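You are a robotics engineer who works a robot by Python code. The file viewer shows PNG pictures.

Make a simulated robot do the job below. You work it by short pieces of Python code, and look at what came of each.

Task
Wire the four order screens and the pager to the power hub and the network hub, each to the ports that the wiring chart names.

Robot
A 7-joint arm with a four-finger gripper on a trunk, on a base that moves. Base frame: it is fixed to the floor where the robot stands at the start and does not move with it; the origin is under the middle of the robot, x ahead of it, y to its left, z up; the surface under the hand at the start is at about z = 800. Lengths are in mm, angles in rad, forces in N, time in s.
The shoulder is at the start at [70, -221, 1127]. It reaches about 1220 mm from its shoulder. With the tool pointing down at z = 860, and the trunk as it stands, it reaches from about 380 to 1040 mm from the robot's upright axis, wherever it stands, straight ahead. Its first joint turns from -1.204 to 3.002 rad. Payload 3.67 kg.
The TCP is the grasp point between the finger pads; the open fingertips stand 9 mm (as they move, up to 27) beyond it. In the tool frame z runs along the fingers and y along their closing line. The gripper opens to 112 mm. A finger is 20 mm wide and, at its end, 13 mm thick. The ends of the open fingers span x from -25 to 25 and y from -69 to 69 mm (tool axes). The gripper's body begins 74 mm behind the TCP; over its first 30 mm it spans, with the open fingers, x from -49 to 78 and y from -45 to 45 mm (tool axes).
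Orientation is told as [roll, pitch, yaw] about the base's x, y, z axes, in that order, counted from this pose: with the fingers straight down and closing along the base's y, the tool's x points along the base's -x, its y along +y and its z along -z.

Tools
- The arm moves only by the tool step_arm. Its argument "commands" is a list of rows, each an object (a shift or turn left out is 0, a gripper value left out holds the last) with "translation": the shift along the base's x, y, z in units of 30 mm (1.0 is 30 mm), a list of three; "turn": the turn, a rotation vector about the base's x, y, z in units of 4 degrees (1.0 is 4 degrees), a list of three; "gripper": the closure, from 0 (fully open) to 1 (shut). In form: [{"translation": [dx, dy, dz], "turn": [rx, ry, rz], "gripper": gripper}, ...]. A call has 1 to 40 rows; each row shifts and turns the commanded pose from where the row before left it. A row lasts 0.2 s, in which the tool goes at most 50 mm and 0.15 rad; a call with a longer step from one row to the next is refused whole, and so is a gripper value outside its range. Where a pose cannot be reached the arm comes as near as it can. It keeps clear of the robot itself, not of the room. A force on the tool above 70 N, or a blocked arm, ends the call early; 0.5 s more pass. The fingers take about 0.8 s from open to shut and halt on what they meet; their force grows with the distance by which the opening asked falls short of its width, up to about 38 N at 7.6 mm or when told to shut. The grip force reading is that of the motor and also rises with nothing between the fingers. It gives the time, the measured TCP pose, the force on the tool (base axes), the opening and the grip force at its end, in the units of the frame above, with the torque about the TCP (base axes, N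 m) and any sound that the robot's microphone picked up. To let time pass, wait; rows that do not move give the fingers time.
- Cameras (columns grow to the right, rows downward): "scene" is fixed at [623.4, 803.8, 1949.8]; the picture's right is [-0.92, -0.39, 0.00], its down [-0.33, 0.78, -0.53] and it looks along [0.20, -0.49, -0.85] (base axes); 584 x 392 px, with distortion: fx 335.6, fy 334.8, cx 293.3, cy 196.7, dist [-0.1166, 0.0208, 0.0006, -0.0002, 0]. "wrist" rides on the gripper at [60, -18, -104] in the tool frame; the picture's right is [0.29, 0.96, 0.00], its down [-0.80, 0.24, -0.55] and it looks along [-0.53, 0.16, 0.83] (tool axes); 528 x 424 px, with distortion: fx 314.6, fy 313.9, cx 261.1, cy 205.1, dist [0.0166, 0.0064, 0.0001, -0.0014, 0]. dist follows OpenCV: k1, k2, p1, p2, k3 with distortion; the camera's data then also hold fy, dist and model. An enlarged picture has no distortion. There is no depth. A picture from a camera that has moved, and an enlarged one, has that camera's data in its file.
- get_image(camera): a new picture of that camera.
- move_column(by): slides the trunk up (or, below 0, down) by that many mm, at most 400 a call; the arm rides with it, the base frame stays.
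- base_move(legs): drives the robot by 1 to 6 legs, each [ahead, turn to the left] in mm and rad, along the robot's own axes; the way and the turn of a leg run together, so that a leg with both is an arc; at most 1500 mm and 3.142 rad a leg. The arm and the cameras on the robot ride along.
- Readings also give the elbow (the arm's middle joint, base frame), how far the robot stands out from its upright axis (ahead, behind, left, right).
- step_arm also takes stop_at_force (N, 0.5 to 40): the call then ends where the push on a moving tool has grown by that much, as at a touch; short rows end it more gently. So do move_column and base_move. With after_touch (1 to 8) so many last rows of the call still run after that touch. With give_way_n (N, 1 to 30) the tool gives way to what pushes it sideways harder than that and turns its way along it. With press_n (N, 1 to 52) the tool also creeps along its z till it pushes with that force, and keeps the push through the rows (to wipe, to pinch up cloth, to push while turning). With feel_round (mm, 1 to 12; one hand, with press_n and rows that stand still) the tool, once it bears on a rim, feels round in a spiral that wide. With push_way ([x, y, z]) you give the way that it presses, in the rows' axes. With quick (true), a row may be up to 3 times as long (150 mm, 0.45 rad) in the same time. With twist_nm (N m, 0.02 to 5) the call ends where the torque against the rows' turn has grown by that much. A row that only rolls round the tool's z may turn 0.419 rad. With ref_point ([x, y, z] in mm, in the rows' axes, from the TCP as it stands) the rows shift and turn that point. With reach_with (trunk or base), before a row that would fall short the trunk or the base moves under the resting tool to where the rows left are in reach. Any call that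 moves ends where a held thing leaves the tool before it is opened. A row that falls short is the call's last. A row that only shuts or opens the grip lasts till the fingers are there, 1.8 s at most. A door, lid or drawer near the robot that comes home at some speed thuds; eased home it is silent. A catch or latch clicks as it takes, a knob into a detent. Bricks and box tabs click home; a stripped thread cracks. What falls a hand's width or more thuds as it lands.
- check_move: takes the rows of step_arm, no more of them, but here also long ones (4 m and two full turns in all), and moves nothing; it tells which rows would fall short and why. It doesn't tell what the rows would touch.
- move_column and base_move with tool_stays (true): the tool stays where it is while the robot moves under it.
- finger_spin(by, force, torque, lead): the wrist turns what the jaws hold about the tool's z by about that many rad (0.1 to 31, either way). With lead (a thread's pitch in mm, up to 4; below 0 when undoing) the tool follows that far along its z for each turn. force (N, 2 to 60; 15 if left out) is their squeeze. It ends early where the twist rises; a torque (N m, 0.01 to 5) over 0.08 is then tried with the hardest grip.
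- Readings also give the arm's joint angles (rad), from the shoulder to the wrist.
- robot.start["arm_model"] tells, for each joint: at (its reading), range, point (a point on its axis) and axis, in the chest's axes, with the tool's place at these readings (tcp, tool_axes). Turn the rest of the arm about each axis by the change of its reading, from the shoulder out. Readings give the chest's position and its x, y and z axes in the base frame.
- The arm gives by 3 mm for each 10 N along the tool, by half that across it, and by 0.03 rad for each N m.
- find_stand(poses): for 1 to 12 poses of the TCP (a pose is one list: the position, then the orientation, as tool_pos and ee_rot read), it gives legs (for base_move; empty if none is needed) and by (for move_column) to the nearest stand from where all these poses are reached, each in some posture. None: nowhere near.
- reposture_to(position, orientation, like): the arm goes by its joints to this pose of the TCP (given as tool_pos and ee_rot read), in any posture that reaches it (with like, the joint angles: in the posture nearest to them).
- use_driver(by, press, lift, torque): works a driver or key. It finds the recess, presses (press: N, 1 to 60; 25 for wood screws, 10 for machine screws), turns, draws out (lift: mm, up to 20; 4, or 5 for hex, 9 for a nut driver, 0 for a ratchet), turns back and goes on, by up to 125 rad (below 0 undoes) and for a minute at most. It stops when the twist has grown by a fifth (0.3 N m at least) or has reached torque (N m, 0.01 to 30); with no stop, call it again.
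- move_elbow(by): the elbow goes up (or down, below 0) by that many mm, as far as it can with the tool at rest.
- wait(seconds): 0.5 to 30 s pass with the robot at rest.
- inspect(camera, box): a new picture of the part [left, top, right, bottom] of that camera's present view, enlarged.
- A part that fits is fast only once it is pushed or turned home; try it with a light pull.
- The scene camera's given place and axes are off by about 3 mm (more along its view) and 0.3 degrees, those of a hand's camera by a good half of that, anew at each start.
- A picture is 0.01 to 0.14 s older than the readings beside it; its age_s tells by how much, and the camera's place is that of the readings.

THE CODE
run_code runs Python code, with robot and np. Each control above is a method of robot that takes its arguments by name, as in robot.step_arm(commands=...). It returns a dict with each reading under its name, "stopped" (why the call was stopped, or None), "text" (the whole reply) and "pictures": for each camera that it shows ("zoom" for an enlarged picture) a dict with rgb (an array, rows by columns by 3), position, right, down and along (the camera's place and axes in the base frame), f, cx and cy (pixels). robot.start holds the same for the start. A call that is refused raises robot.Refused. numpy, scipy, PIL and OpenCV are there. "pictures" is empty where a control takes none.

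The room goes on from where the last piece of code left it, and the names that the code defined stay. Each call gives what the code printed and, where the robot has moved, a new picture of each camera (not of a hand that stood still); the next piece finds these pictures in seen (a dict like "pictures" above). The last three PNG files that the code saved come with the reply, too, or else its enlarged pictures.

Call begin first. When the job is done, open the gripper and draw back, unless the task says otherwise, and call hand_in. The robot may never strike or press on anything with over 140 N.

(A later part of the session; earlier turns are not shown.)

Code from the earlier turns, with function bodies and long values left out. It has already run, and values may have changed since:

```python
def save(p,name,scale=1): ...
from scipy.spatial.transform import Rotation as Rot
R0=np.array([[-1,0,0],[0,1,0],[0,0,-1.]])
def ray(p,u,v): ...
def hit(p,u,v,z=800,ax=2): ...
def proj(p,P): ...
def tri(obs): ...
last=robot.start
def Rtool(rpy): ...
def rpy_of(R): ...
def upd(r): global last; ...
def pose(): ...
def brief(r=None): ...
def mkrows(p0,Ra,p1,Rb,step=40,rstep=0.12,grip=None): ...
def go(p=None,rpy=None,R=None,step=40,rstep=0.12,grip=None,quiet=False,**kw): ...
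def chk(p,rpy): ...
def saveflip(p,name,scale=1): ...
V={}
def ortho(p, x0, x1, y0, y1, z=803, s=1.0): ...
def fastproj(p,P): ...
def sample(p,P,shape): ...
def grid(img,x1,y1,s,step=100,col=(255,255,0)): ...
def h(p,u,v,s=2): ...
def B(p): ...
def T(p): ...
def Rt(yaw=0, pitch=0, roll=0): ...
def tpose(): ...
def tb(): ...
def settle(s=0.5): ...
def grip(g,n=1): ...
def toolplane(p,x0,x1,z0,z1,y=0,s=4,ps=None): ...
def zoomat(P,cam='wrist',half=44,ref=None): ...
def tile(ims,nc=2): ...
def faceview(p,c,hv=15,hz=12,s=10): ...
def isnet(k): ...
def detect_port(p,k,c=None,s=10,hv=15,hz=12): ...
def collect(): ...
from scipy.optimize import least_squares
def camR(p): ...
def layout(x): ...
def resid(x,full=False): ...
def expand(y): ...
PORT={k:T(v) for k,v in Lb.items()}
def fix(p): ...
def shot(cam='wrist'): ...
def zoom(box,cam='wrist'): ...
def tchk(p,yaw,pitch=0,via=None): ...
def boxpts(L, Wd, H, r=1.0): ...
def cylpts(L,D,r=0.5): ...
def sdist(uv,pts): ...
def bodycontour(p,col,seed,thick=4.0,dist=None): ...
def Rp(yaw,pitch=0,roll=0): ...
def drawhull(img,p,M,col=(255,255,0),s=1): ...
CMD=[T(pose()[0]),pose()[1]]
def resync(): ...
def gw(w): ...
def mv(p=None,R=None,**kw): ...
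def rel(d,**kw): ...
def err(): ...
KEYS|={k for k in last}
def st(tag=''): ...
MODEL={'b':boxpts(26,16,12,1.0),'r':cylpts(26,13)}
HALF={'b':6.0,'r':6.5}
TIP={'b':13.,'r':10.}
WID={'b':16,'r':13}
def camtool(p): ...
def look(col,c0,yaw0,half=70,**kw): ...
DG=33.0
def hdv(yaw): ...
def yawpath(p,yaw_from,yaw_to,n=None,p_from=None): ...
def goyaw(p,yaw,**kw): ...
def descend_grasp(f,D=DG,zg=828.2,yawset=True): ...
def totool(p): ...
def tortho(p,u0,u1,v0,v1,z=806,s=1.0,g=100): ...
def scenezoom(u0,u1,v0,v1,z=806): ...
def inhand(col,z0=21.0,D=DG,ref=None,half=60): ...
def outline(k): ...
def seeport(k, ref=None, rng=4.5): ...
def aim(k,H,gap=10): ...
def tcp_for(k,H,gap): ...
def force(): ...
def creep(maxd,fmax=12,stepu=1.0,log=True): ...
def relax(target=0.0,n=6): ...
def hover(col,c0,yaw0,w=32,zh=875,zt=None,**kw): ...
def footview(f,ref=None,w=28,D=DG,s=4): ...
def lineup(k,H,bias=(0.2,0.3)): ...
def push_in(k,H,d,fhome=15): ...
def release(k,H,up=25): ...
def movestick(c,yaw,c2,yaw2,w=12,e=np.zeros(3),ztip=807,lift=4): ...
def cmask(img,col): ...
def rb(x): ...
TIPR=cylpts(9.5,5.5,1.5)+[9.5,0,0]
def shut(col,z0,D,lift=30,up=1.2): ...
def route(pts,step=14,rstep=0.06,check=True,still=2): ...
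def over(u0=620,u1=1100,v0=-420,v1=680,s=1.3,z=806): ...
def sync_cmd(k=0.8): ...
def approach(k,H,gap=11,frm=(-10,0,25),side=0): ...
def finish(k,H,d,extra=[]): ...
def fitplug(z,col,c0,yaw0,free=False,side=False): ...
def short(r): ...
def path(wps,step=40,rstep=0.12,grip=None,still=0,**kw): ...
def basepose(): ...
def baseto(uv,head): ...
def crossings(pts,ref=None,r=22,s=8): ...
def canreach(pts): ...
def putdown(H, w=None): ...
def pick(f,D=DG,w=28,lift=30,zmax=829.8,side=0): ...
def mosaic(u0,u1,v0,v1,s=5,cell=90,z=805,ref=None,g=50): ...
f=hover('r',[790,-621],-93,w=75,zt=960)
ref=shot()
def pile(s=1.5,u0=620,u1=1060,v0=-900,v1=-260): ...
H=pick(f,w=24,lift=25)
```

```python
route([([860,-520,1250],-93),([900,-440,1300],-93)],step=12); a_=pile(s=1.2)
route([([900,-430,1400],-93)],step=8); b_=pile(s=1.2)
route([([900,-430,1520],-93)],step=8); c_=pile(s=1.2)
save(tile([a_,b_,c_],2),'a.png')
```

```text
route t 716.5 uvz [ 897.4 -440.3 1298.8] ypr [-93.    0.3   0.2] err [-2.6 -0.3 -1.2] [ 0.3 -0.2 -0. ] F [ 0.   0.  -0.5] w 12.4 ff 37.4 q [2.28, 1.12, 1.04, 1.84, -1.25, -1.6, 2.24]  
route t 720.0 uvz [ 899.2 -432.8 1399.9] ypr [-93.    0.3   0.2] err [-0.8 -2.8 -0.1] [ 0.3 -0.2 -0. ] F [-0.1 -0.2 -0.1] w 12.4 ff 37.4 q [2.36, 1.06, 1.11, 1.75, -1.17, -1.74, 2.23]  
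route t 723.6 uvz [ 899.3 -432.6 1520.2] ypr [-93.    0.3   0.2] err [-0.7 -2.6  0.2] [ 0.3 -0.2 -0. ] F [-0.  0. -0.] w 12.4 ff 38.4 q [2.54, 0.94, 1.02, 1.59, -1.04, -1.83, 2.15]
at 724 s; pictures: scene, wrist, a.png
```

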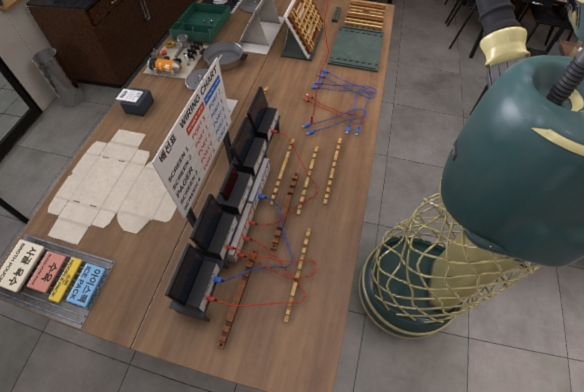

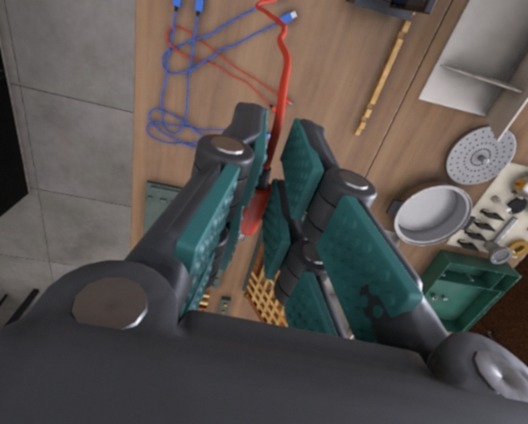

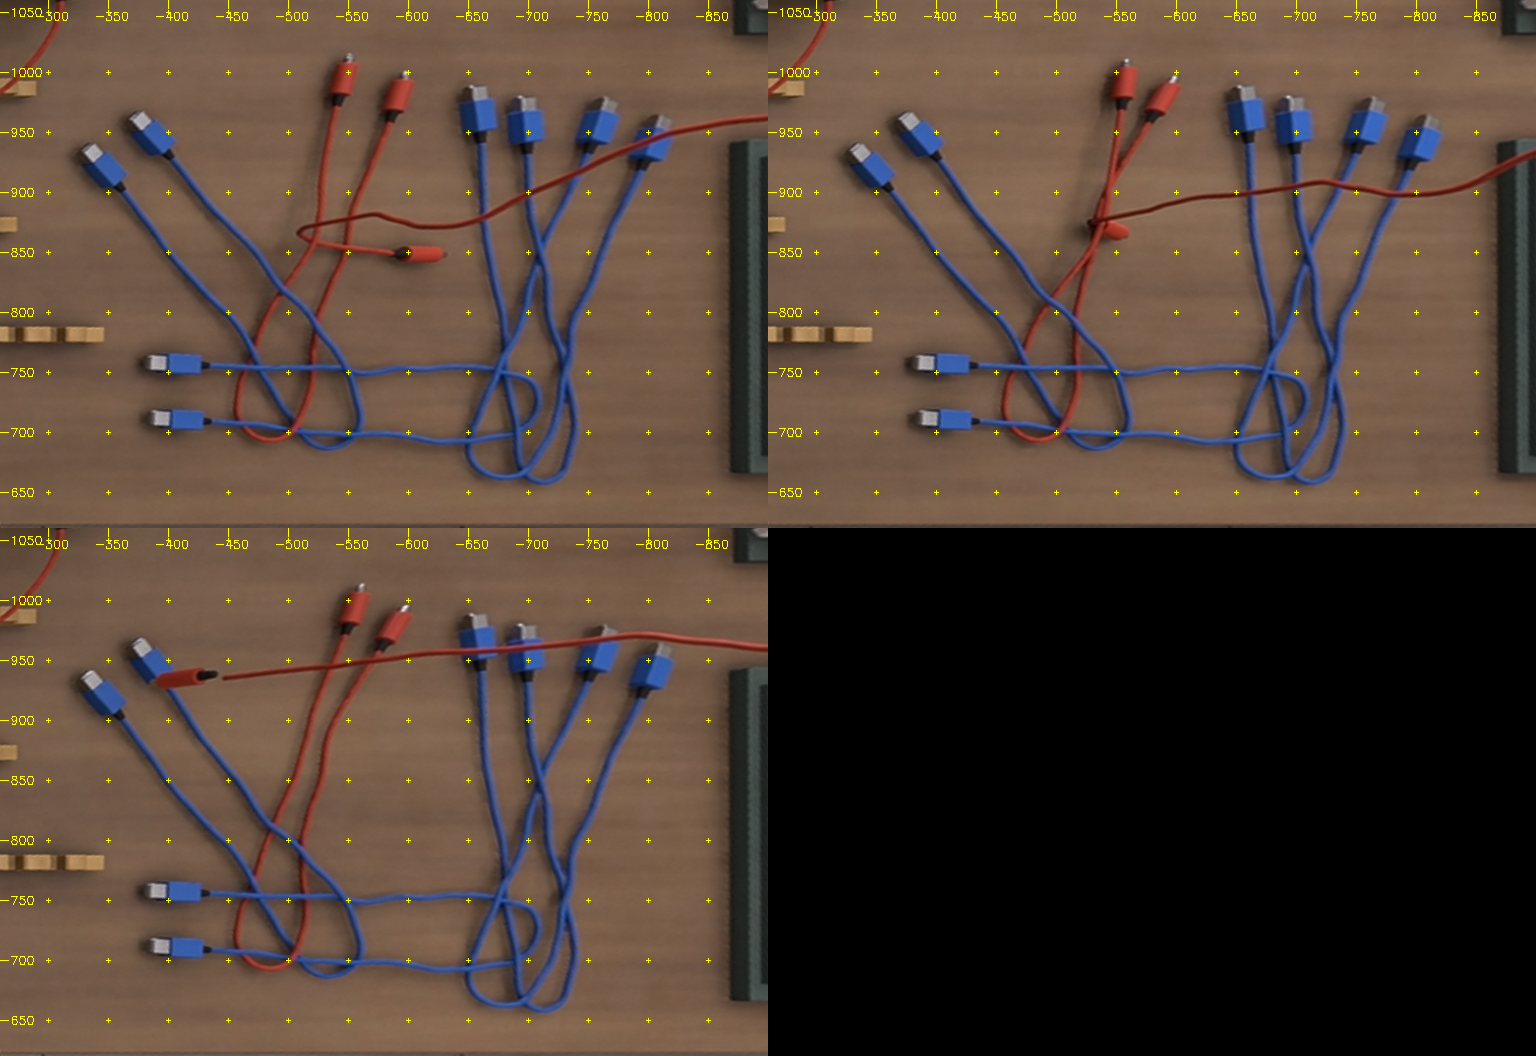

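```python
r=route([([880,-420,1570],-93),([760,-100,1570],-93),([690,380,1570],-90)],step=16)
if r:
    settle(3.0)
    route([([690,380,1500],-90),([690,340,1440],-90),([690,170,1260],-80),([740,140,1170],-20),([860,137,1030],0),([965,137,900],0)],step=12)
    if approach('P6',H,side=-2,frm=(-6,0,25)):
        d,H,ims=lineup('P6',H,bias=(0,0.4)); save(tile(ims,3),'a.png',1.0)
    save(over(v0=-450,v1=600),'c.png')
```

```text
route t 740.8 uvz [ 689.6  381.2 1569.5] ypr [-89.8   0.    0.2] err [-0.4  1.2 -0.5] [ 0.  -0.2  0.2] F [-0.1  0.1 -0.5] w 12.4 ff 37.4 q [2.6, -0.24, 1.4, 1.24, -0.5, -1.57, 2.91]  
route t 761.8 uvz [963.  136.2 900. ] ypr [0.2 0.  0.4] err [-2.  -0.8  0. ] [0.4 0.  0.2] F [ 0.5 -0.1 -0.4] w 12.8 ff 38.1 q [1.77, -0.01, 0.84, 1.47, -1.22, -0.88, 1.24]  
before P6 t 765.2 uvz [993.  135.  849.6] ypr [ 0.3  0.  -0.2] err [-0.2 -0.9  0.6] [-0.2 -0.   0.3] F [ 0.1 -0.2  0.1] w 12.8 ff 37.7 q [1.68, -0.04, 0.82, 1.33, -1.21, -0.88, 1.16]  
in hand [-34.1  -1.   20.7  -0.5   0.   -0. ] tip [-43.6  -1.1  20.7] cost 14.7 184
P6 seen off [ 0.   0.1 -0.6] q 0.68 port-tip [10.93  2.67  0.39] tool [993.3 135.5 848.9] [993.  135.  849.6]
P6 seen off [ 0.  -0.2 -0.3] q 0.48 port-tip [7.28 0.08 0.7 ] tool [996.7 137.7 848.6] [997.1 138.  848.8]
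P6 seen off [ 0.  -0.2 -0.3] q 0.48 port-tip [7.18 0.12 0.68] tool [996.8 137.6 848.6] [997.2 137.9 848.9]
P6 seen off [ 0.  -0.8  0.1] q 0.51 port-tip [ 8.53  0.54 -0.94] tool [995.5 136.8 850.5] [995.8 137.1 850.4]
at 769 s; pictures: scene, wrist, a.png, c.png
```

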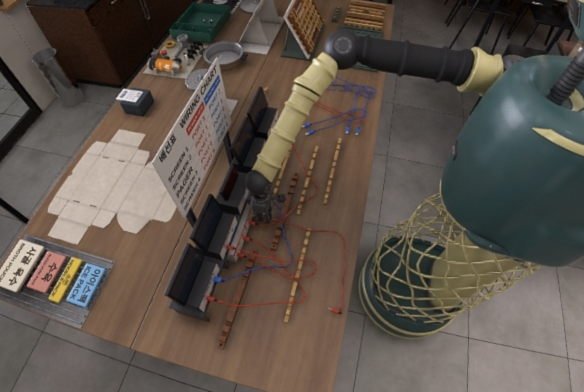

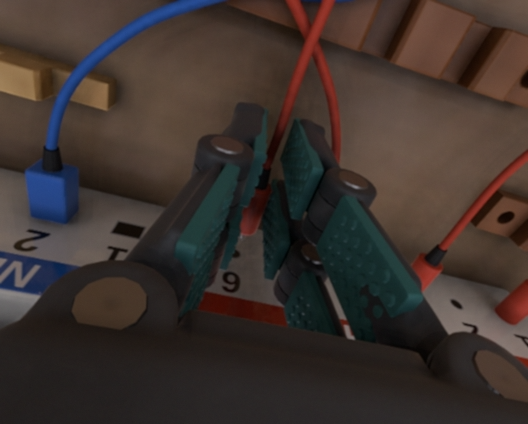

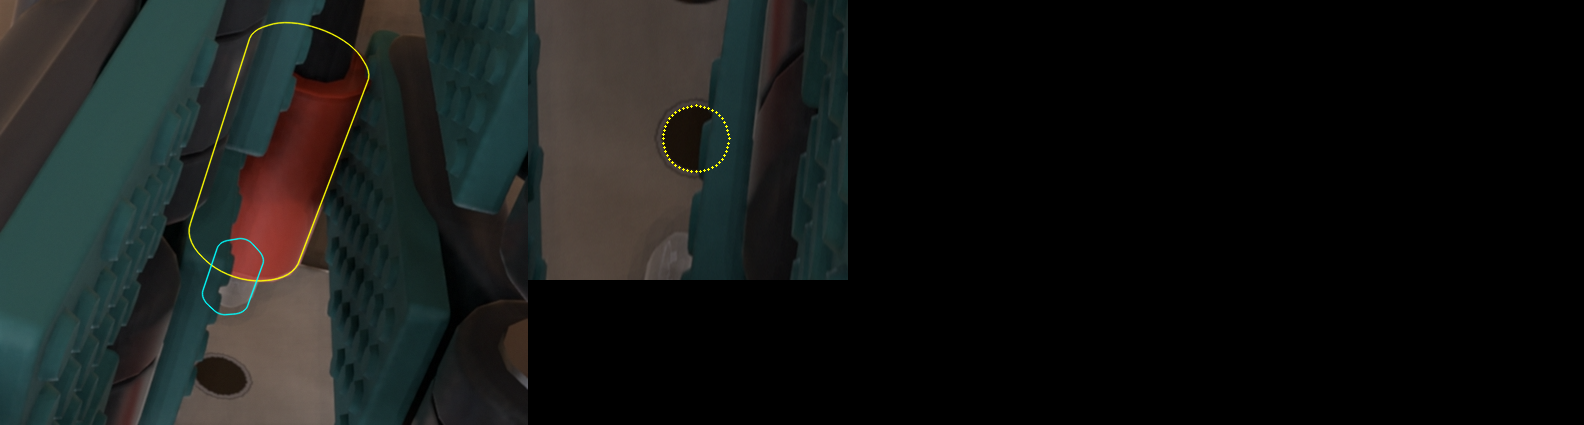

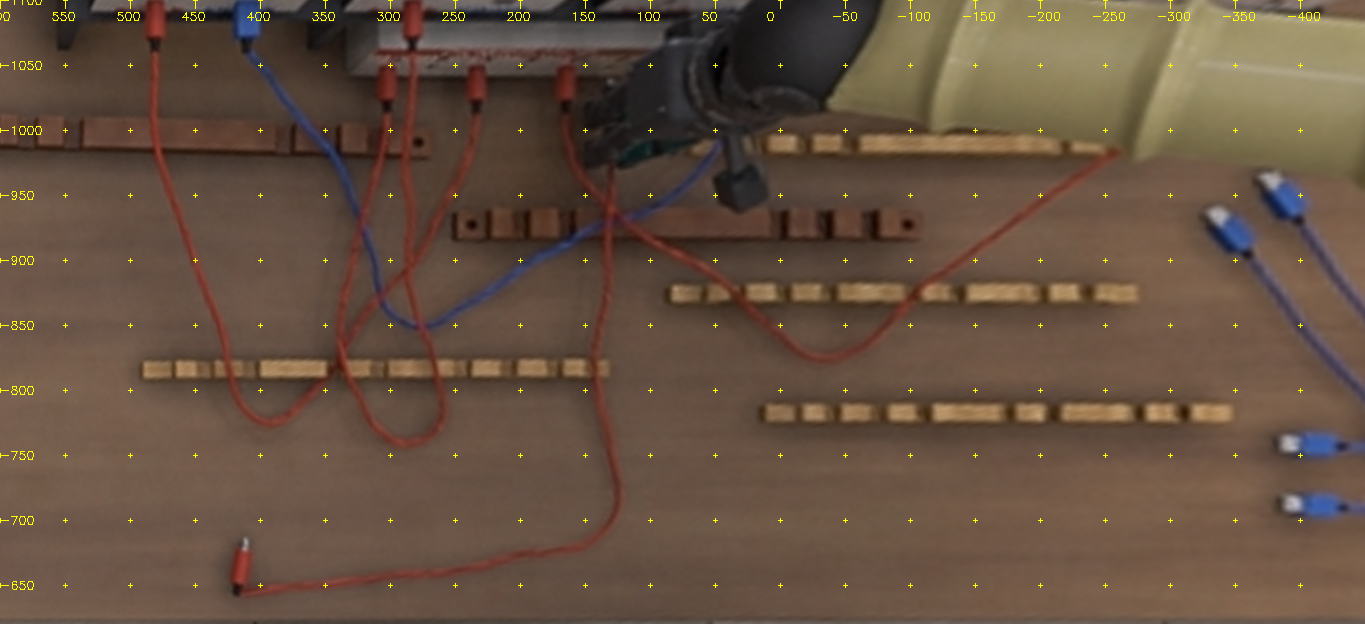

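```python
d[1:]=0
def lineup(k,H,bias=(0.1,0.4)):
    ims=[]
    H2=inhand(H['col'],H['z0'],H['D']); H2['D']=H['D']
    if np.linalg.norm(H2['tip']-H['tip'])<0.8:
        if H2['cost']<H['cost']*1.5+2: H=H2
    else: print('in-hand fits differ',H2['tip']-H['tip'])
    ims.append(H2['im'])
    p,R=camtool(shot()); rv=Rot.from_matrix(Rt(0)@R.T).as_rotvec()
    if np.linalg.norm(rv)>0.009: mv(None,Rot.from_rotvec(rv).as_matrix()@CMD[1],still=3)
    for it in range(4):
        ref=shot(); P,q,im,z=seeport(k,ref); p,R=camtool(ref); tip=p+T(R@H['tip']); so=P-PORT[k]
        if q<0.25 or np.abs(so).max()>3.5: print('port not seen well',q,so); ims+=[im,z['rgb']]; return None,H,ims
        du=(tpose()[0][0]-p[0])*0.3
        d=P-tip+[-du,bias[0],bias[1]]; d[2]-=0.5*so[2]
        print(k,'seen off',so.round(1),'q',round(q,2),'port-tip',d.round(2),'tool',p.round(1),tpose()[0].round(1))
        if it==3 or (it>0 and max(abs(d[1]),abs(d[2]))<0.75): break
        rel([d[0]-8 if it==0 else 0,d[1]*(1 if it==0 else .8),d[2]*(1 if it==0 else .7)],step=3,still=3)
    ims.append(im); return d,H,ims
def inhand(col,z0=21.0,D=DG,ref=None,half=60):
    ref=ref or shot(); c=fastproj(totool(ref),np.array([[-D+4,0,z0]]))[0]; hv=half*424/528
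    z=totool(zoom([c[0]-half,c[1]-hv,c[0]+half,c[1]+hv]))
    con=bodycontour(z,col,np.array([-D+13,0,z0])); sc=150/z['f']
    Pc=np.array([hit(z,u,v,z0-HALF[col]*(1 if col=='b' else .5)) for u,v in con])
    keep=(Pc[:,1]>-WID[col]/2+(4.5 if col=='b' else 3.5))&(Pc[:,1]<WID[col]/2+1.0); keep&=Pc[:,0]<Pc[keep,0].min()+(12 if col=='b' else 16)
    con=con[keep]
    def mk(x,M): return M@(R0@Rot.from_euler('xyz',np.radians([x[5],x[4],x[3]])).as_matrix()).T+x[:3]
    def fn(x):
        d=(sdist(fastproj(z,mk(x,MODEL[col])),con)+0.5)*sc/0.12
        d=np.sign(d)*np.sqrt(np.log1p(d*d))*0.4
        return np.r_[d,(x[2]-z0)/0.2,x[3]/1.0,x[4]/0.5,x[5]/0.5,(x[1]+0.7)/0.4]
    best=None
    for dx in(-4,-2,0,2,4):
        s=least_squares(fn,[-D+dx,-0.7,z0,0,0,0])
        if best is None or s.cost<best.cost: best=s
    x=best.x; im=z['rgb'].copy(); drawhull(im,z,mk(x,MODEL[col]))
    tipM=np.array([[a,b*6,4] for a in(0,11.2) for b in(1,-1)]) if col=='b' else TIPR
    drawhull(im,z,mk(x,tipM),(0,255,255))
    if col=='b': drawhull(im,z,mk(x,np.array([[a,b*7.4,5.8] for a in(-.6,-25.4) for b in(1,-1)])),(255,128,0))
    tip=mk(x,np.array([[TIP[col],0,0]]))[0]
    print('in hand',x.round(1),'tip',tip.round(1),'cost',round(best.cost,1),len(con))
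    return dict(x=x,tip=tip,im=im,col=col,z=z,z0=z0,cost=best.cost)
if finish('P6',H,d):
    rel([-40,0,90])
    goyaw([700,-590,1100],0,grip=0,still=3); st(); ref=shot()
    save(tortho(zoom([60,0,440,270]),630,1040,-860,-320,z=804,s=2.6,g=50),'b.png')
```

```text
-1.5:(-0.1 0.0 0.0) -1.0:(-1.5 -1.4 1.6) 0.1:(-1.3 -1.5 1.1) 1.0:(-1.6 -1.6 -1.1) 1.7:(-2.6 -1.4 0.3) 2.4:(-3.8 -2.0 0.6) 3.2:(-4.2 -0.7 -0.9) 3.9:(-5.3 0.2 0.6) 4.3:(-7.2 -0.4 1.2) 4.9:(-8.5 -0.5 1.3) 5.8:(-9.0 -0.4 0.9) 7.2:(-7.6 0.2 0.5) 8.1:(-7.9 -0.9 0.7) snap 9.2:(-7.6 -0.6 -1.0) 10.0:(-8.2 -0.5 0.9) 10.2:(-11.1 -0.1 -1.0) 10.3:(-14.1 -0.4 1.3)
P6 home side shift [-1.1  0.7]
light pull [2.1 1.6 0.6] drew 0.4 
off t 799.9 uvz [986.7 136.8 898.1] ypr [ 0.2  0.  -0.1] err [ 0.2 -2.5 -2. ] [-0.1 -0.   0.2] F [-0.1  0.3  0.1] w 21.2 ff 0.0 q [1.74, -0.02, 0.85, 1.39, -1.21, -0.92, 1.19]  
 t 808.5 uvz [ 700.6 -591.9 1099.6] ypr [-0.2  0.1  0.2] err [ 0.6 -1.9 -0.4] [ 0.2  0.1 -0.2] F [-0.1 -0.2  0.1] w 111.9 ff 0.2 q [2.96, 0.81, -0.44, 2.15, -1.06, -0.7, 0.2]
at 809 s; pictures: scene, wrist, a.png, b.png
```

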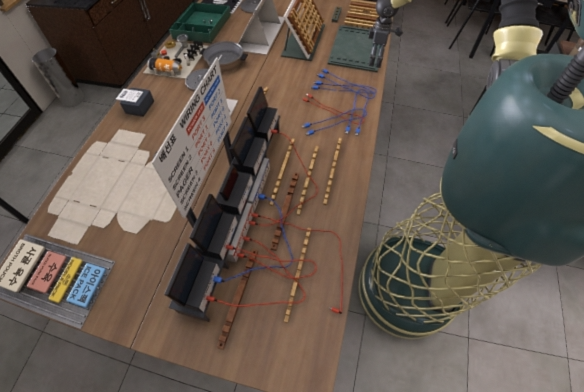

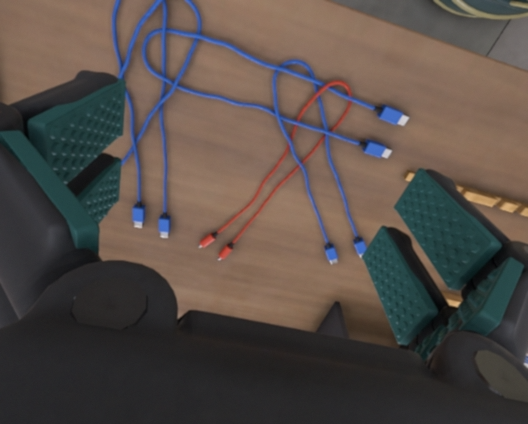

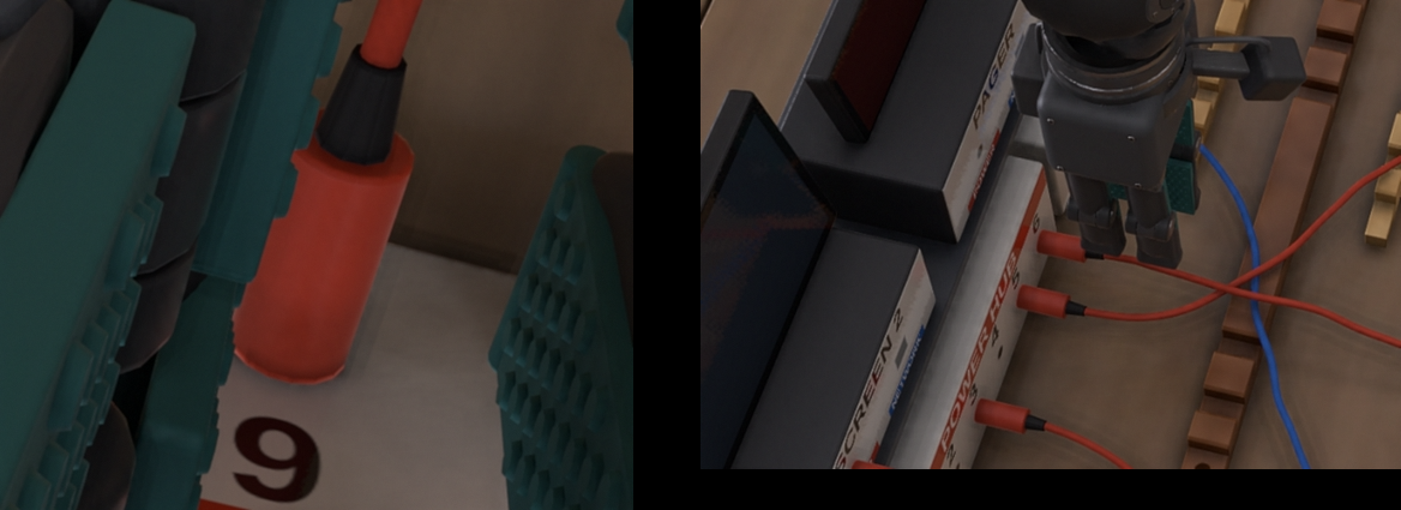

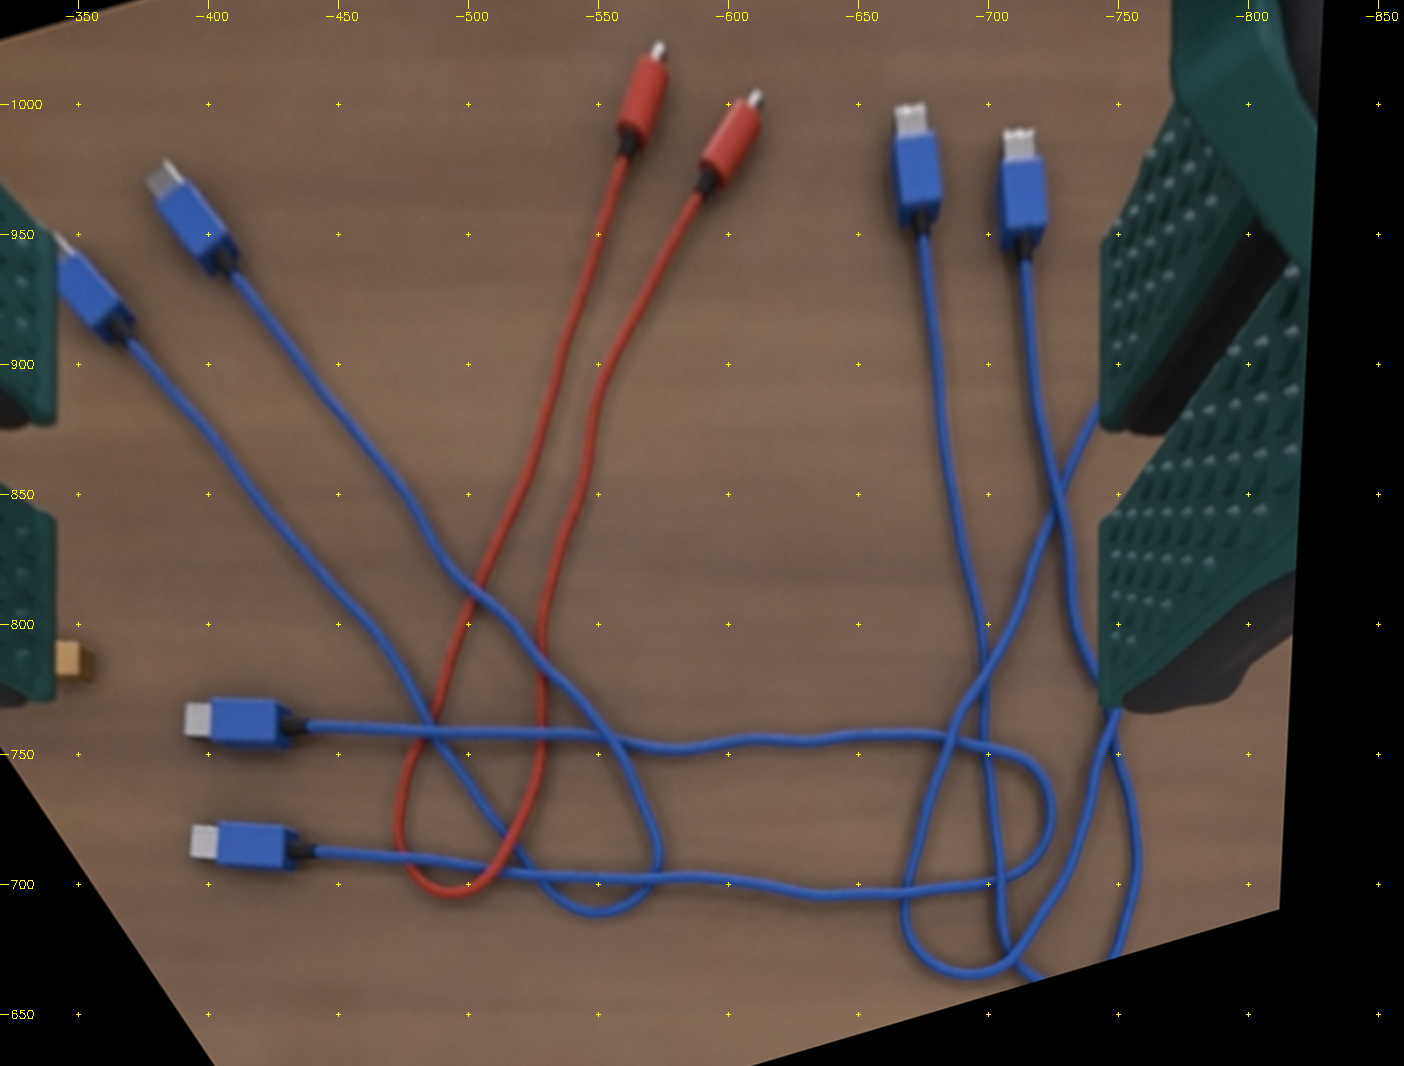

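```python
f=hover('b',[955,-395],39,w=75,zt=1000); ref=shot()
save(tile([f['im'],footview(f,ref,w=28)]),'b.png',1.0)
canreach([([870,-470,930],39),([780,-540,1040],20),([735,-600,1130],-30),([730,-620,1300],-90),([730,-620,1560],-90),([730,-290,1560],90),([730,-80,1260],80)])
```

```text
hover t 813.8 uvz [ 938.6 -408.2  874.2] ypr [39.1  0.1 -0.2] err [-0.8 -0.6 -0.8] [-0.2 -0.   0.1] F [ 0.  -0.  -0.1] w 74.7 ff 0.1 q [2.01, 0.6, 0.29, 1.71, -1.13, -0.57, -0.09]  
plug b front [ 959.6 -387.4  807.4] yaw 38.1 misfit 0.14 
25 would fall short: row 16, 17, 18, 19, 20, 21, 22, 23, 24, 25 (row 16: the arm would meet the robot's body; short by 9.0 mm and 0.087 rad; another posture of the arm reaches the last pose; with reach_with the robot looks for a place from which the rows are in reach)
at 814 s; pictures: scene, wrist, b.png
```

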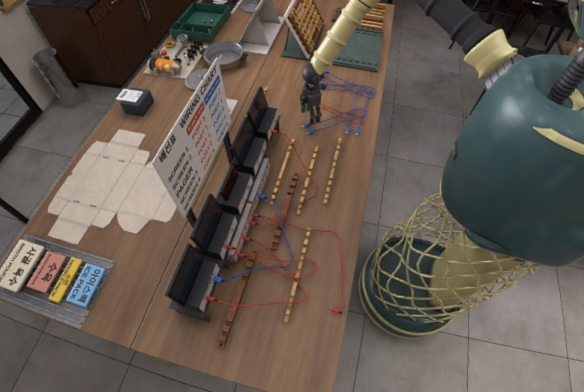

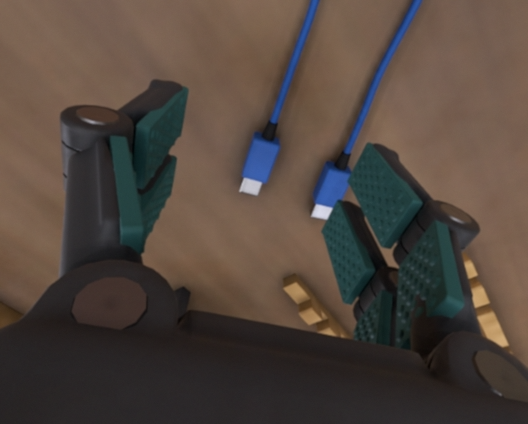

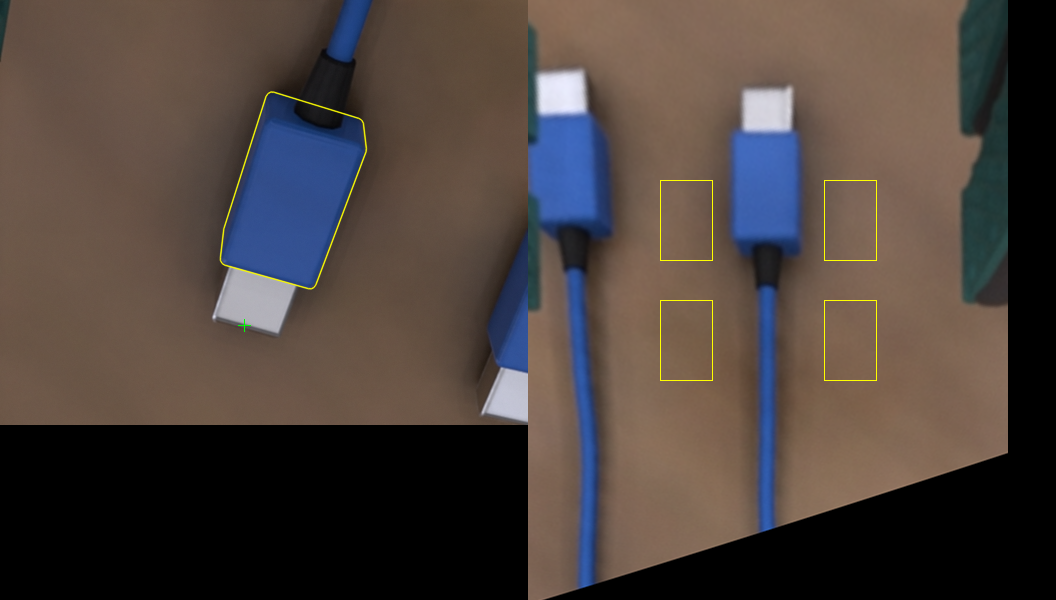

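```python
H=pick(f,w=28,lift=25)
if H:
    route([([880,-470,925],39),([800,-540,1030],10),([765,-600,1120],-40)],step=12); a_=pile(s=1.2)
    route([([745,-620,1230],-80)],step=8); b_=pile(s=1.2)
    route([([740,-620,1330],-90)],step=8); c_=pile(s=1.2)
    save(tile([a_,b_,c_,H['im']],2),'a.png')
```

```text
plug b front [ 959.1 -389.2  807.4] yaw 38.8 misfit 0.32 
fine [-0.4  0.6  0. ]
touch at 826.0 827.8 True F [-0.1 -0.8  0.8]
shut t 821.4 uvz [ 934.8 -408.8  828.9] ypr [38.1 -0.1 -0.1] err [-0.8  0.2 -0.1] [0. 0. 0.] F [ 0.1  0.1 -0.1] w 16.4 ff 37.6 q [1.92, 0.58, 0.28, 1.67, -1.14, -0.51, -0.07]  
in hand [-32.7  -0.7  20.8  -0.4   0.   -0. ] tip [-45.7  -0.8  20.8] cost 3.9 91
route t 831.0 uvz [ 765.6 -600.4 1120. ] ypr [-39.8   0.   -0.2] err [ 0.6 -0.4  0. ] [-0.1  0.1  0.2] F [ 0.1  0.3 -0.4] w 15.8 ff 37.8 q [2.8, 0.68, -0.36, 2.01, -0.79, -0.67, 0.7]  
route t 834.6 uvz [ 745.5 -618.7 1227.9] ypr [-79.7   0.3   0.1] err [ 0.5  1.3 -2.1] [ 0.3 -0.1  0.3] F [-0.1  0.4 -0.2] w 15.8 ff 37.7 q [2.91, 0.46, -0.51, 2.0, -0.4, -0.75, 1.03]  
route t 838.1 uvz [ 739.1 -618.1 1331.4] ypr [-90.    0.2  -0.3] err [-0.9  1.9  1.4] [0.2 0.3 0. ] F [ 0.3  0.  -0.4] w 15.8 ff 37.4 q [2.86, 0.15, -0.7, 1.94, 0.09, -0.9, 0.77]
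at 838 s; pictures: scene, wrist, a.png
```

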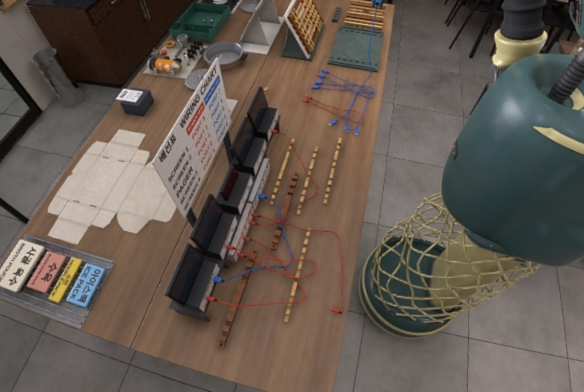

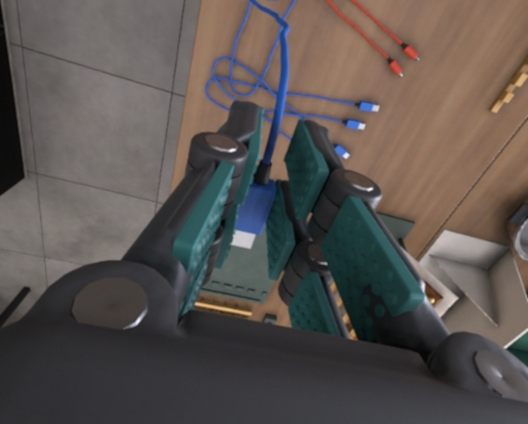

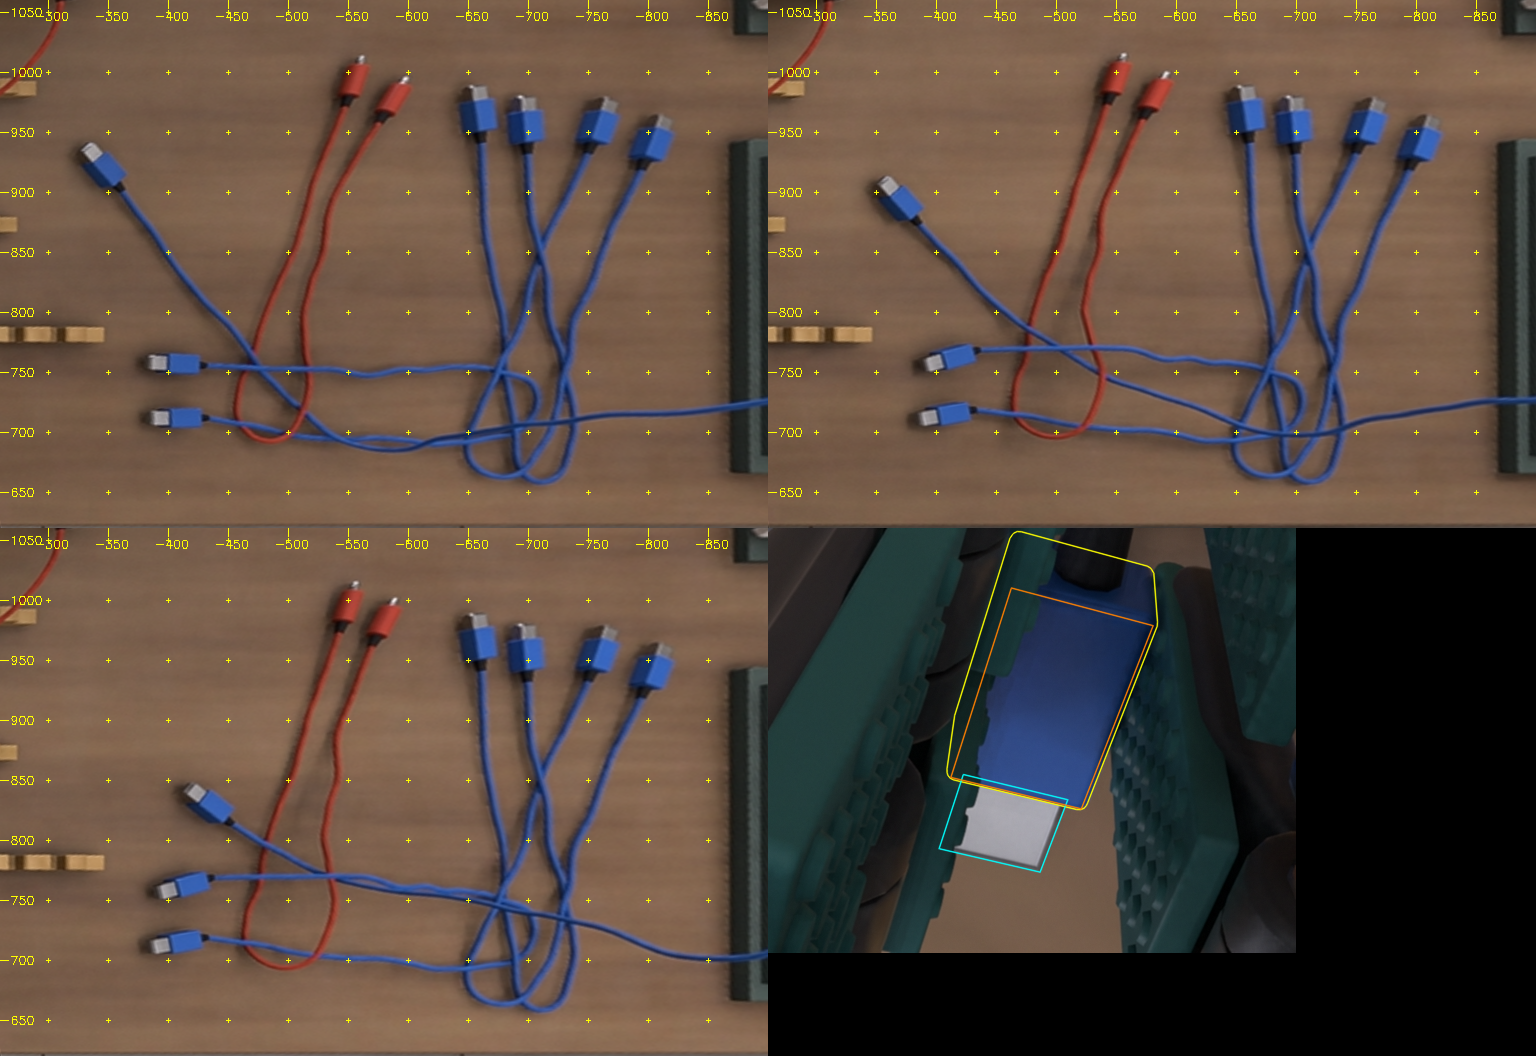

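```python
ims=[]
for z_ in (1400,1460,1520,1580):
    if not route([([735,-620,z_],-90)],step=6): break
    ims.append(pile(s=1.2))
save(tile(ims,2),'a.png')
```

```text
route t 841.0 uvz [ 735.2 -621.5 1399.7] ypr [-90.    0.2  -0.3] err [ 0.2 -1.5 -0.3] [0.2 0.3 0. ] F [ 0.3  0.1 -0.5] w 15.8 ff 37.5 q [2.79, -0.02, -0.86, 1.87, 0.32, -1.08, 0.55]  
route t 843.5 uvz [ 734.3 -620.  1460.2] ypr [-90.    0.2  -0.3] err [-0.7 -0.   0.2] [0.2 0.3 0. ] F [-0.1  0.4 -0.4] w 15.8 ff 37.9 q [2.79, -0.08, -0.93, 1.8, 0.35, -1.2, 0.52]  
route t 846.2 uvz [ 734.4 -618.7 1520.4] ypr [-90.    0.2  -0.3] err [-0.6  1.3  0.4] [0.2 0.3 0. ] F [ 0.  -0.3  0.5] w 15.8 ff 38.3 q [2.78, -0.12, -1.0, 1.71, 0.38, -1.34, 0.49]  
route t 849.3 uvz [ 733.9 -619.9 1580.2] ypr [-90.    0.2  -0.3] err [-1.1  0.1  0.2] [ 0.2  0.3 -0. ] F [ 0.1 -0.  -0.4] w 15.8 ff 37.4 q [2.8, -0.12, -1.02, 1.61, 0.36, -1.45, 0.51]
at 849 s; pictures: scene, wrist, a.png
```

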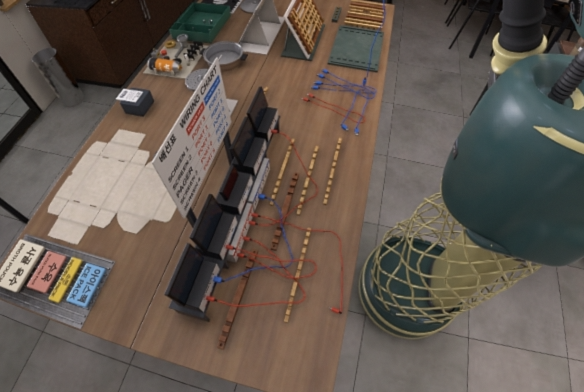

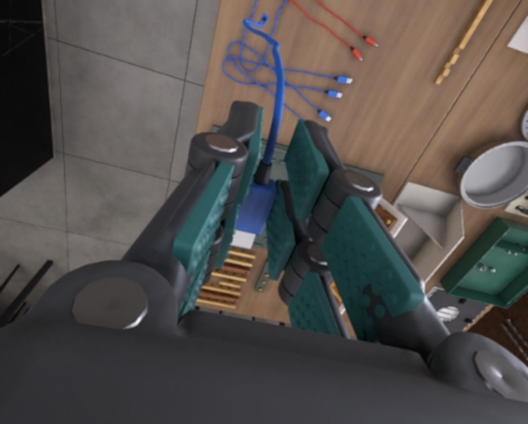

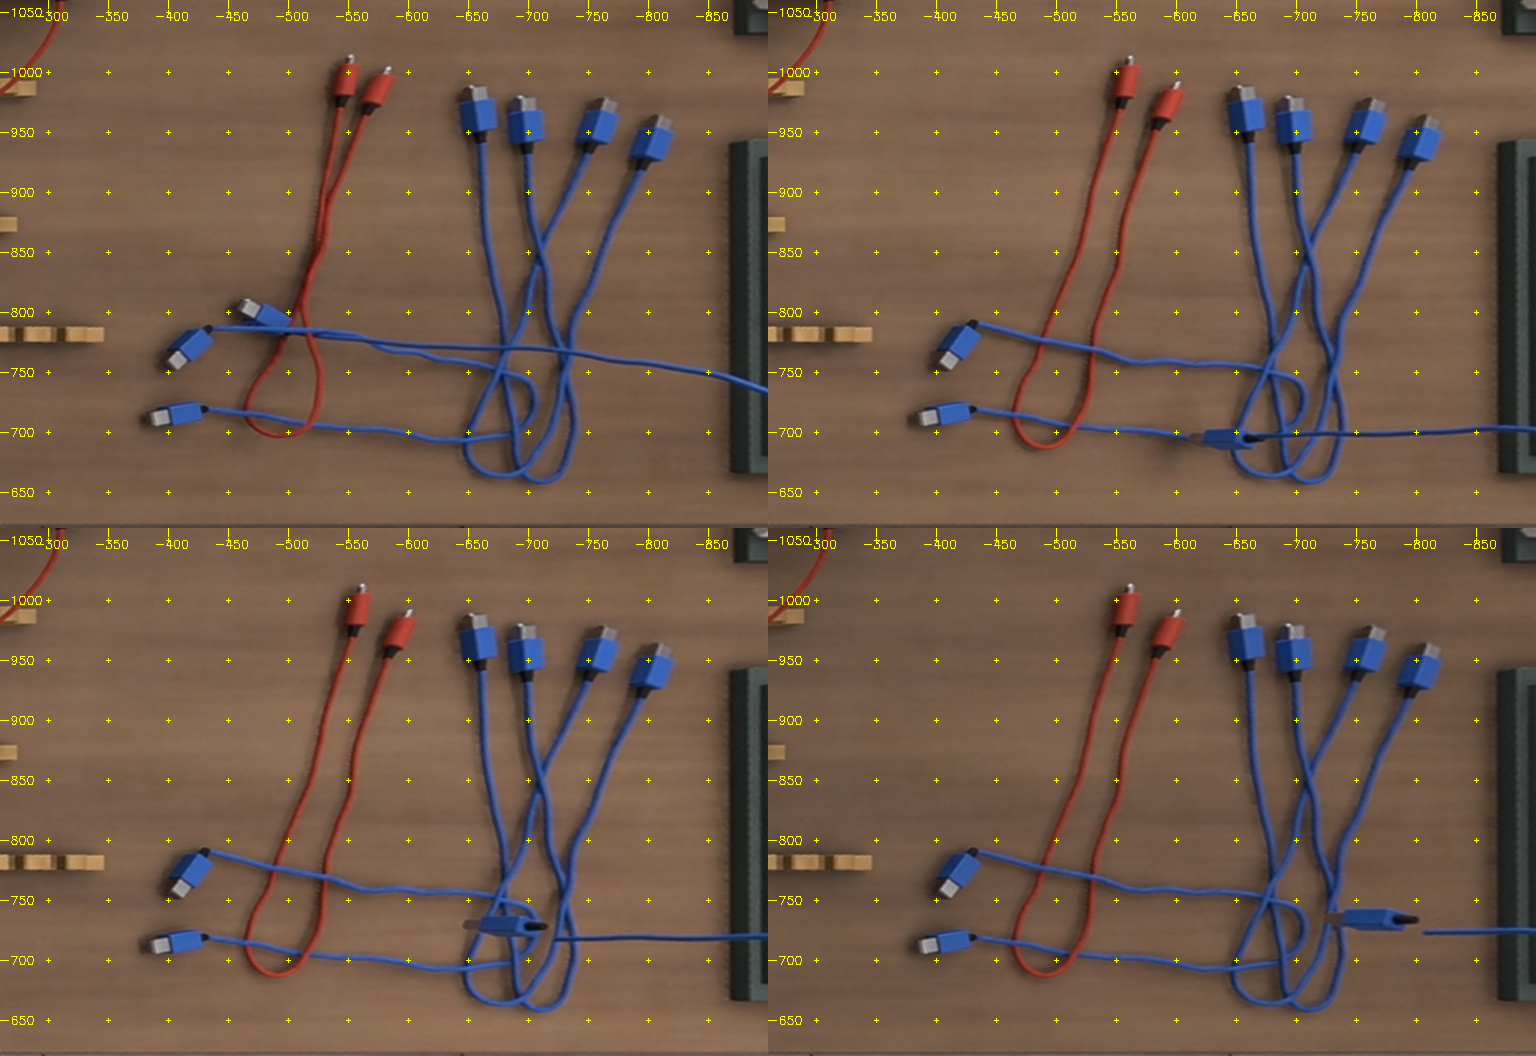

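```python
print(T(last['elbow']),T(last['chest position']))
canreach([([900,-500,1560],-60),([900,-300,1560],30),([730,-290,1540],90),([730,-80,1260],80),([965,-53,900],0)])
canreach([([900,-500,1560],-90),([900,-100,1560],-90),([730,100,1540],-90),([730,-30,1260],-80),([965,-53,900],0)])
```

```text
[ 489.4  -208.13 1825.7 ] [ 231.04   -7.04 1342.6 ]
18 would fall short: row 9, 10, 11, 12, 13, 14, 15, 16, 17 (row 9: the arm would meet the robot's body; short by 25.0 mm and 0.157 rad; another posture of the arm reaches the last pose; with reach_with the robot looks for a place from which the rows are in reach)
16 would fall short: row 6, 7, 8, 9, 10, 11, 12, 13, 14 (row 6: the arm would meet the robot's body; short by 76.0 mm and 0.0 rad; another posture of the arm reaches the last pose; with reach_with the robot looks for a place from which the rows are in reach)
at 853 s; pictures: scene, wrist
```

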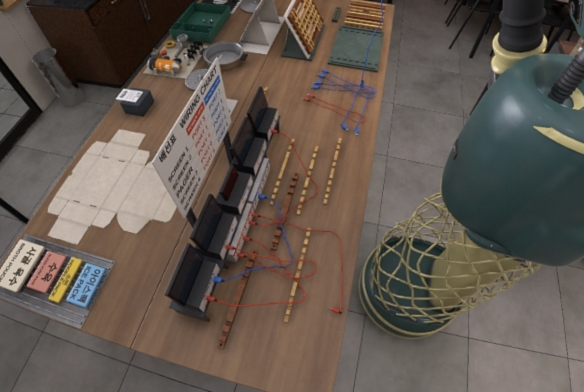

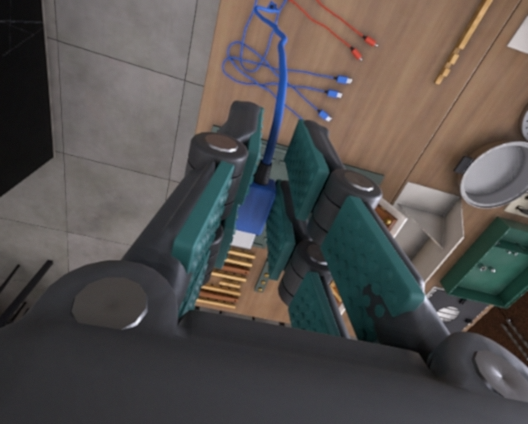

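```python
route([([860,-560,1580],-90)],step=10)
print(T(last['elbow']))
r=upd(robot.move_elbow(by=100)); st(); print(T(last['elbow']))
```

```text
route t 860.4 uvz [ 857.6 -561.9 1578.9] ypr [-90.    0.2  -0.2] err [-2.4 -1.9 -1.1] [ 0.2  0.2 -0. ] F [ 0.  -0.1  0.1] w 15.8 ff 38.2 q [2.67, -0.15, -0.92, 1.44, 0.46, -1.52, 0.66]  
[ 552.66 -191.77 1792.5 ]
 t 861.6 uvz [ 857.8 -562.7 1579. ] ypr [-90.    0.2  -0.2] err [-2.2 -2.7 -1. ] [0.2 0.2 0. ] F [-0.5 -0.2 -0.2] w 15.8 ff 37.2 q [2.85, 0.04, -0.59, 1.44, 0.13, -1.44, 0.94]  {'out of reach, approached as far as the arm can': 'row 1'}
[ 468.49 -280.76 1832.5 ]
at 862 s; pictures: scene, wrist
```

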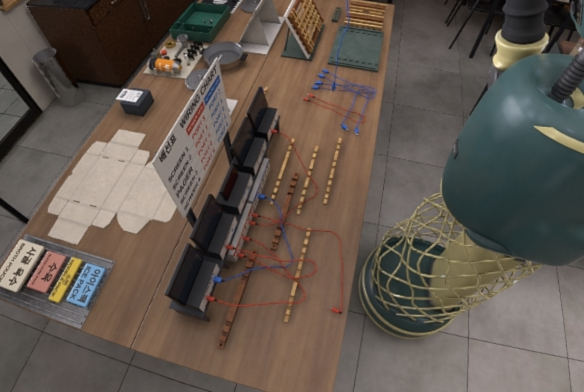

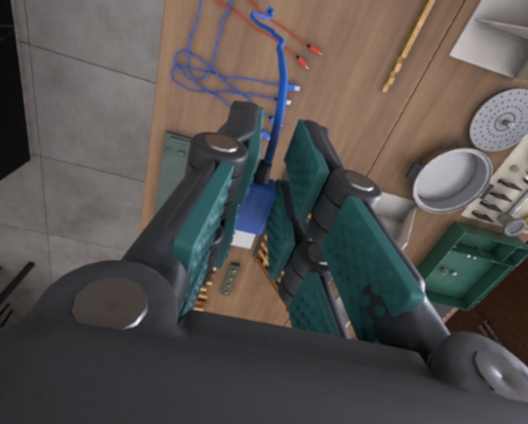

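```python
KEYS.discard('x')
r=upd(robot.move_elbow(by=-25)); st(); print(T(last['elbow']))
canreach([([900,-300,1560],30),([730,-290,1540],90),([730,-80,1260],80),([965,-53,900],0)])
```

```text
t 864.1 uvz [ 859.  -560.8 1579.4] ypr [-90.    0.2  -0.3] err [-1.  -0.8 -0.6] [0.2 0.3 0. ] F [ 0.4  1.3 -0.1] w 15.8 ff 37.6 q [2.73, -0.1, -0.83, 1.45, 0.37, -1.48, 0.74]  
[ 526.42 -212.77 1813.4 ]
16 would fall short: row 7, 8, 9, 10, 11, 12, 13, 14, 15 (row 7: the arm would meet the robot's body; short by 24.0 mm and 0.157 rad; another posture of the arm reaches the last pose; with reach_with the robot looks for a place from which the rows are in reach)
at 864 s; pictures: scene, wrist
```

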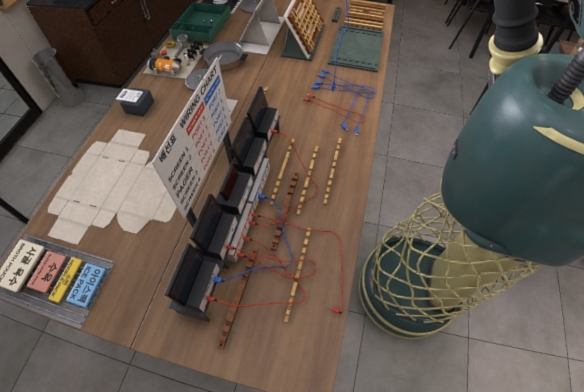

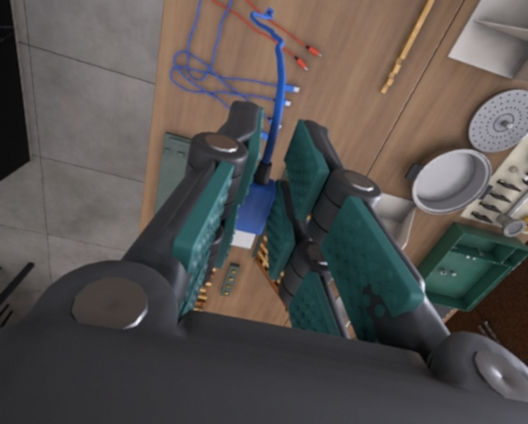

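```python
AM=robot.start['arm_model']
def FK(q):
    R=np.eye(3); t=np.zeros(3)
    for i in range(7):
        Ri=Rot.from_rotvec(np.array(AM['axis'][i])/np.linalg.norm(AM['axis'][i])*(q[i]-AM['at'][i])).as_matrix(); p=np.array(AM['point'][i])
        t=t+R@(p-Ri@p); R=R@Ri
    Cc=np.array(last['chest axes']).T; o=np.array(last['chest position'])
    return o+Cc@(R@AM['tcp']+t),Cc@R@np.array(AM['tool_axes']).T
def IK(p,R,like):
    lo,hi=np.array(AM['range']).T
    def f(q):
        a,b=FK(q); return np.r_[a-p,300*Rot.from_matrix(b@R.T).as_rotvec(),3*(q-like)]
    return least_squares(f,np.clip(like,lo+.01,hi-.01),bounds=(lo,hi)).x
q0=np.array(last['joint angles']); print(T(FK(q0)[0]),tpose()[0])
for tp,like in (([900,-450,1600],[2.6,0.7,0.7,1.5,-0.8,-1.7,1.9]),([900,-350,1600],[2.7,0.4,0.5,1.5,-0.5,-1.6,1.9])):
    q1=IK(B(tp),Rt(-90),np.array(like)); print(q1)
    for s_ in np.linspace(0,1,6):
        a,b=FK(q0+(q1-q0)*s_); print('  ',T(a).round(0),np.degrees(np.arccos(-b[2,2])).round(0))
```

```text
[ 859.7  -560.32 1578.23] [ 858.95 -560.84 1579.4 ]
[ 2.77  0.77  0.68  1.44 -0.85 -1.78  1.91]
   [ 860. -560. 1578.] 0.0
   [ 879. -527. 1502.] 13.0
   [ 894. -486. 1470.] 20.0
   [ 905. -452. 1479.] 19.0
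   [ 910. -437. 1525.] 12.0
code75:19: RuntimeWarning: invalid value encountered in arccos
  a,b=FK(q0+(q1-q0)*s_); print('  ',T(a).round(0),np.degrees(np.arccos(-b[2,2])).round(0))
   [ 900. -450. 1600.] nan
[ 2.88  0.52  0.44  1.5  -0.57 -1.6   1.89]
   [ 860. -560. 1578.] 0.0
   [ 878. -524. 1524.] 9.0
   [ 893. -477. 1499.] 14.0
   [ 903. -428. 1505.] 14.0
   [ 907. -384. 1539.] 9.0
   [ 900. -350. 1600.] nan
at 864 s; pictures: none, as the robot has not moved
```

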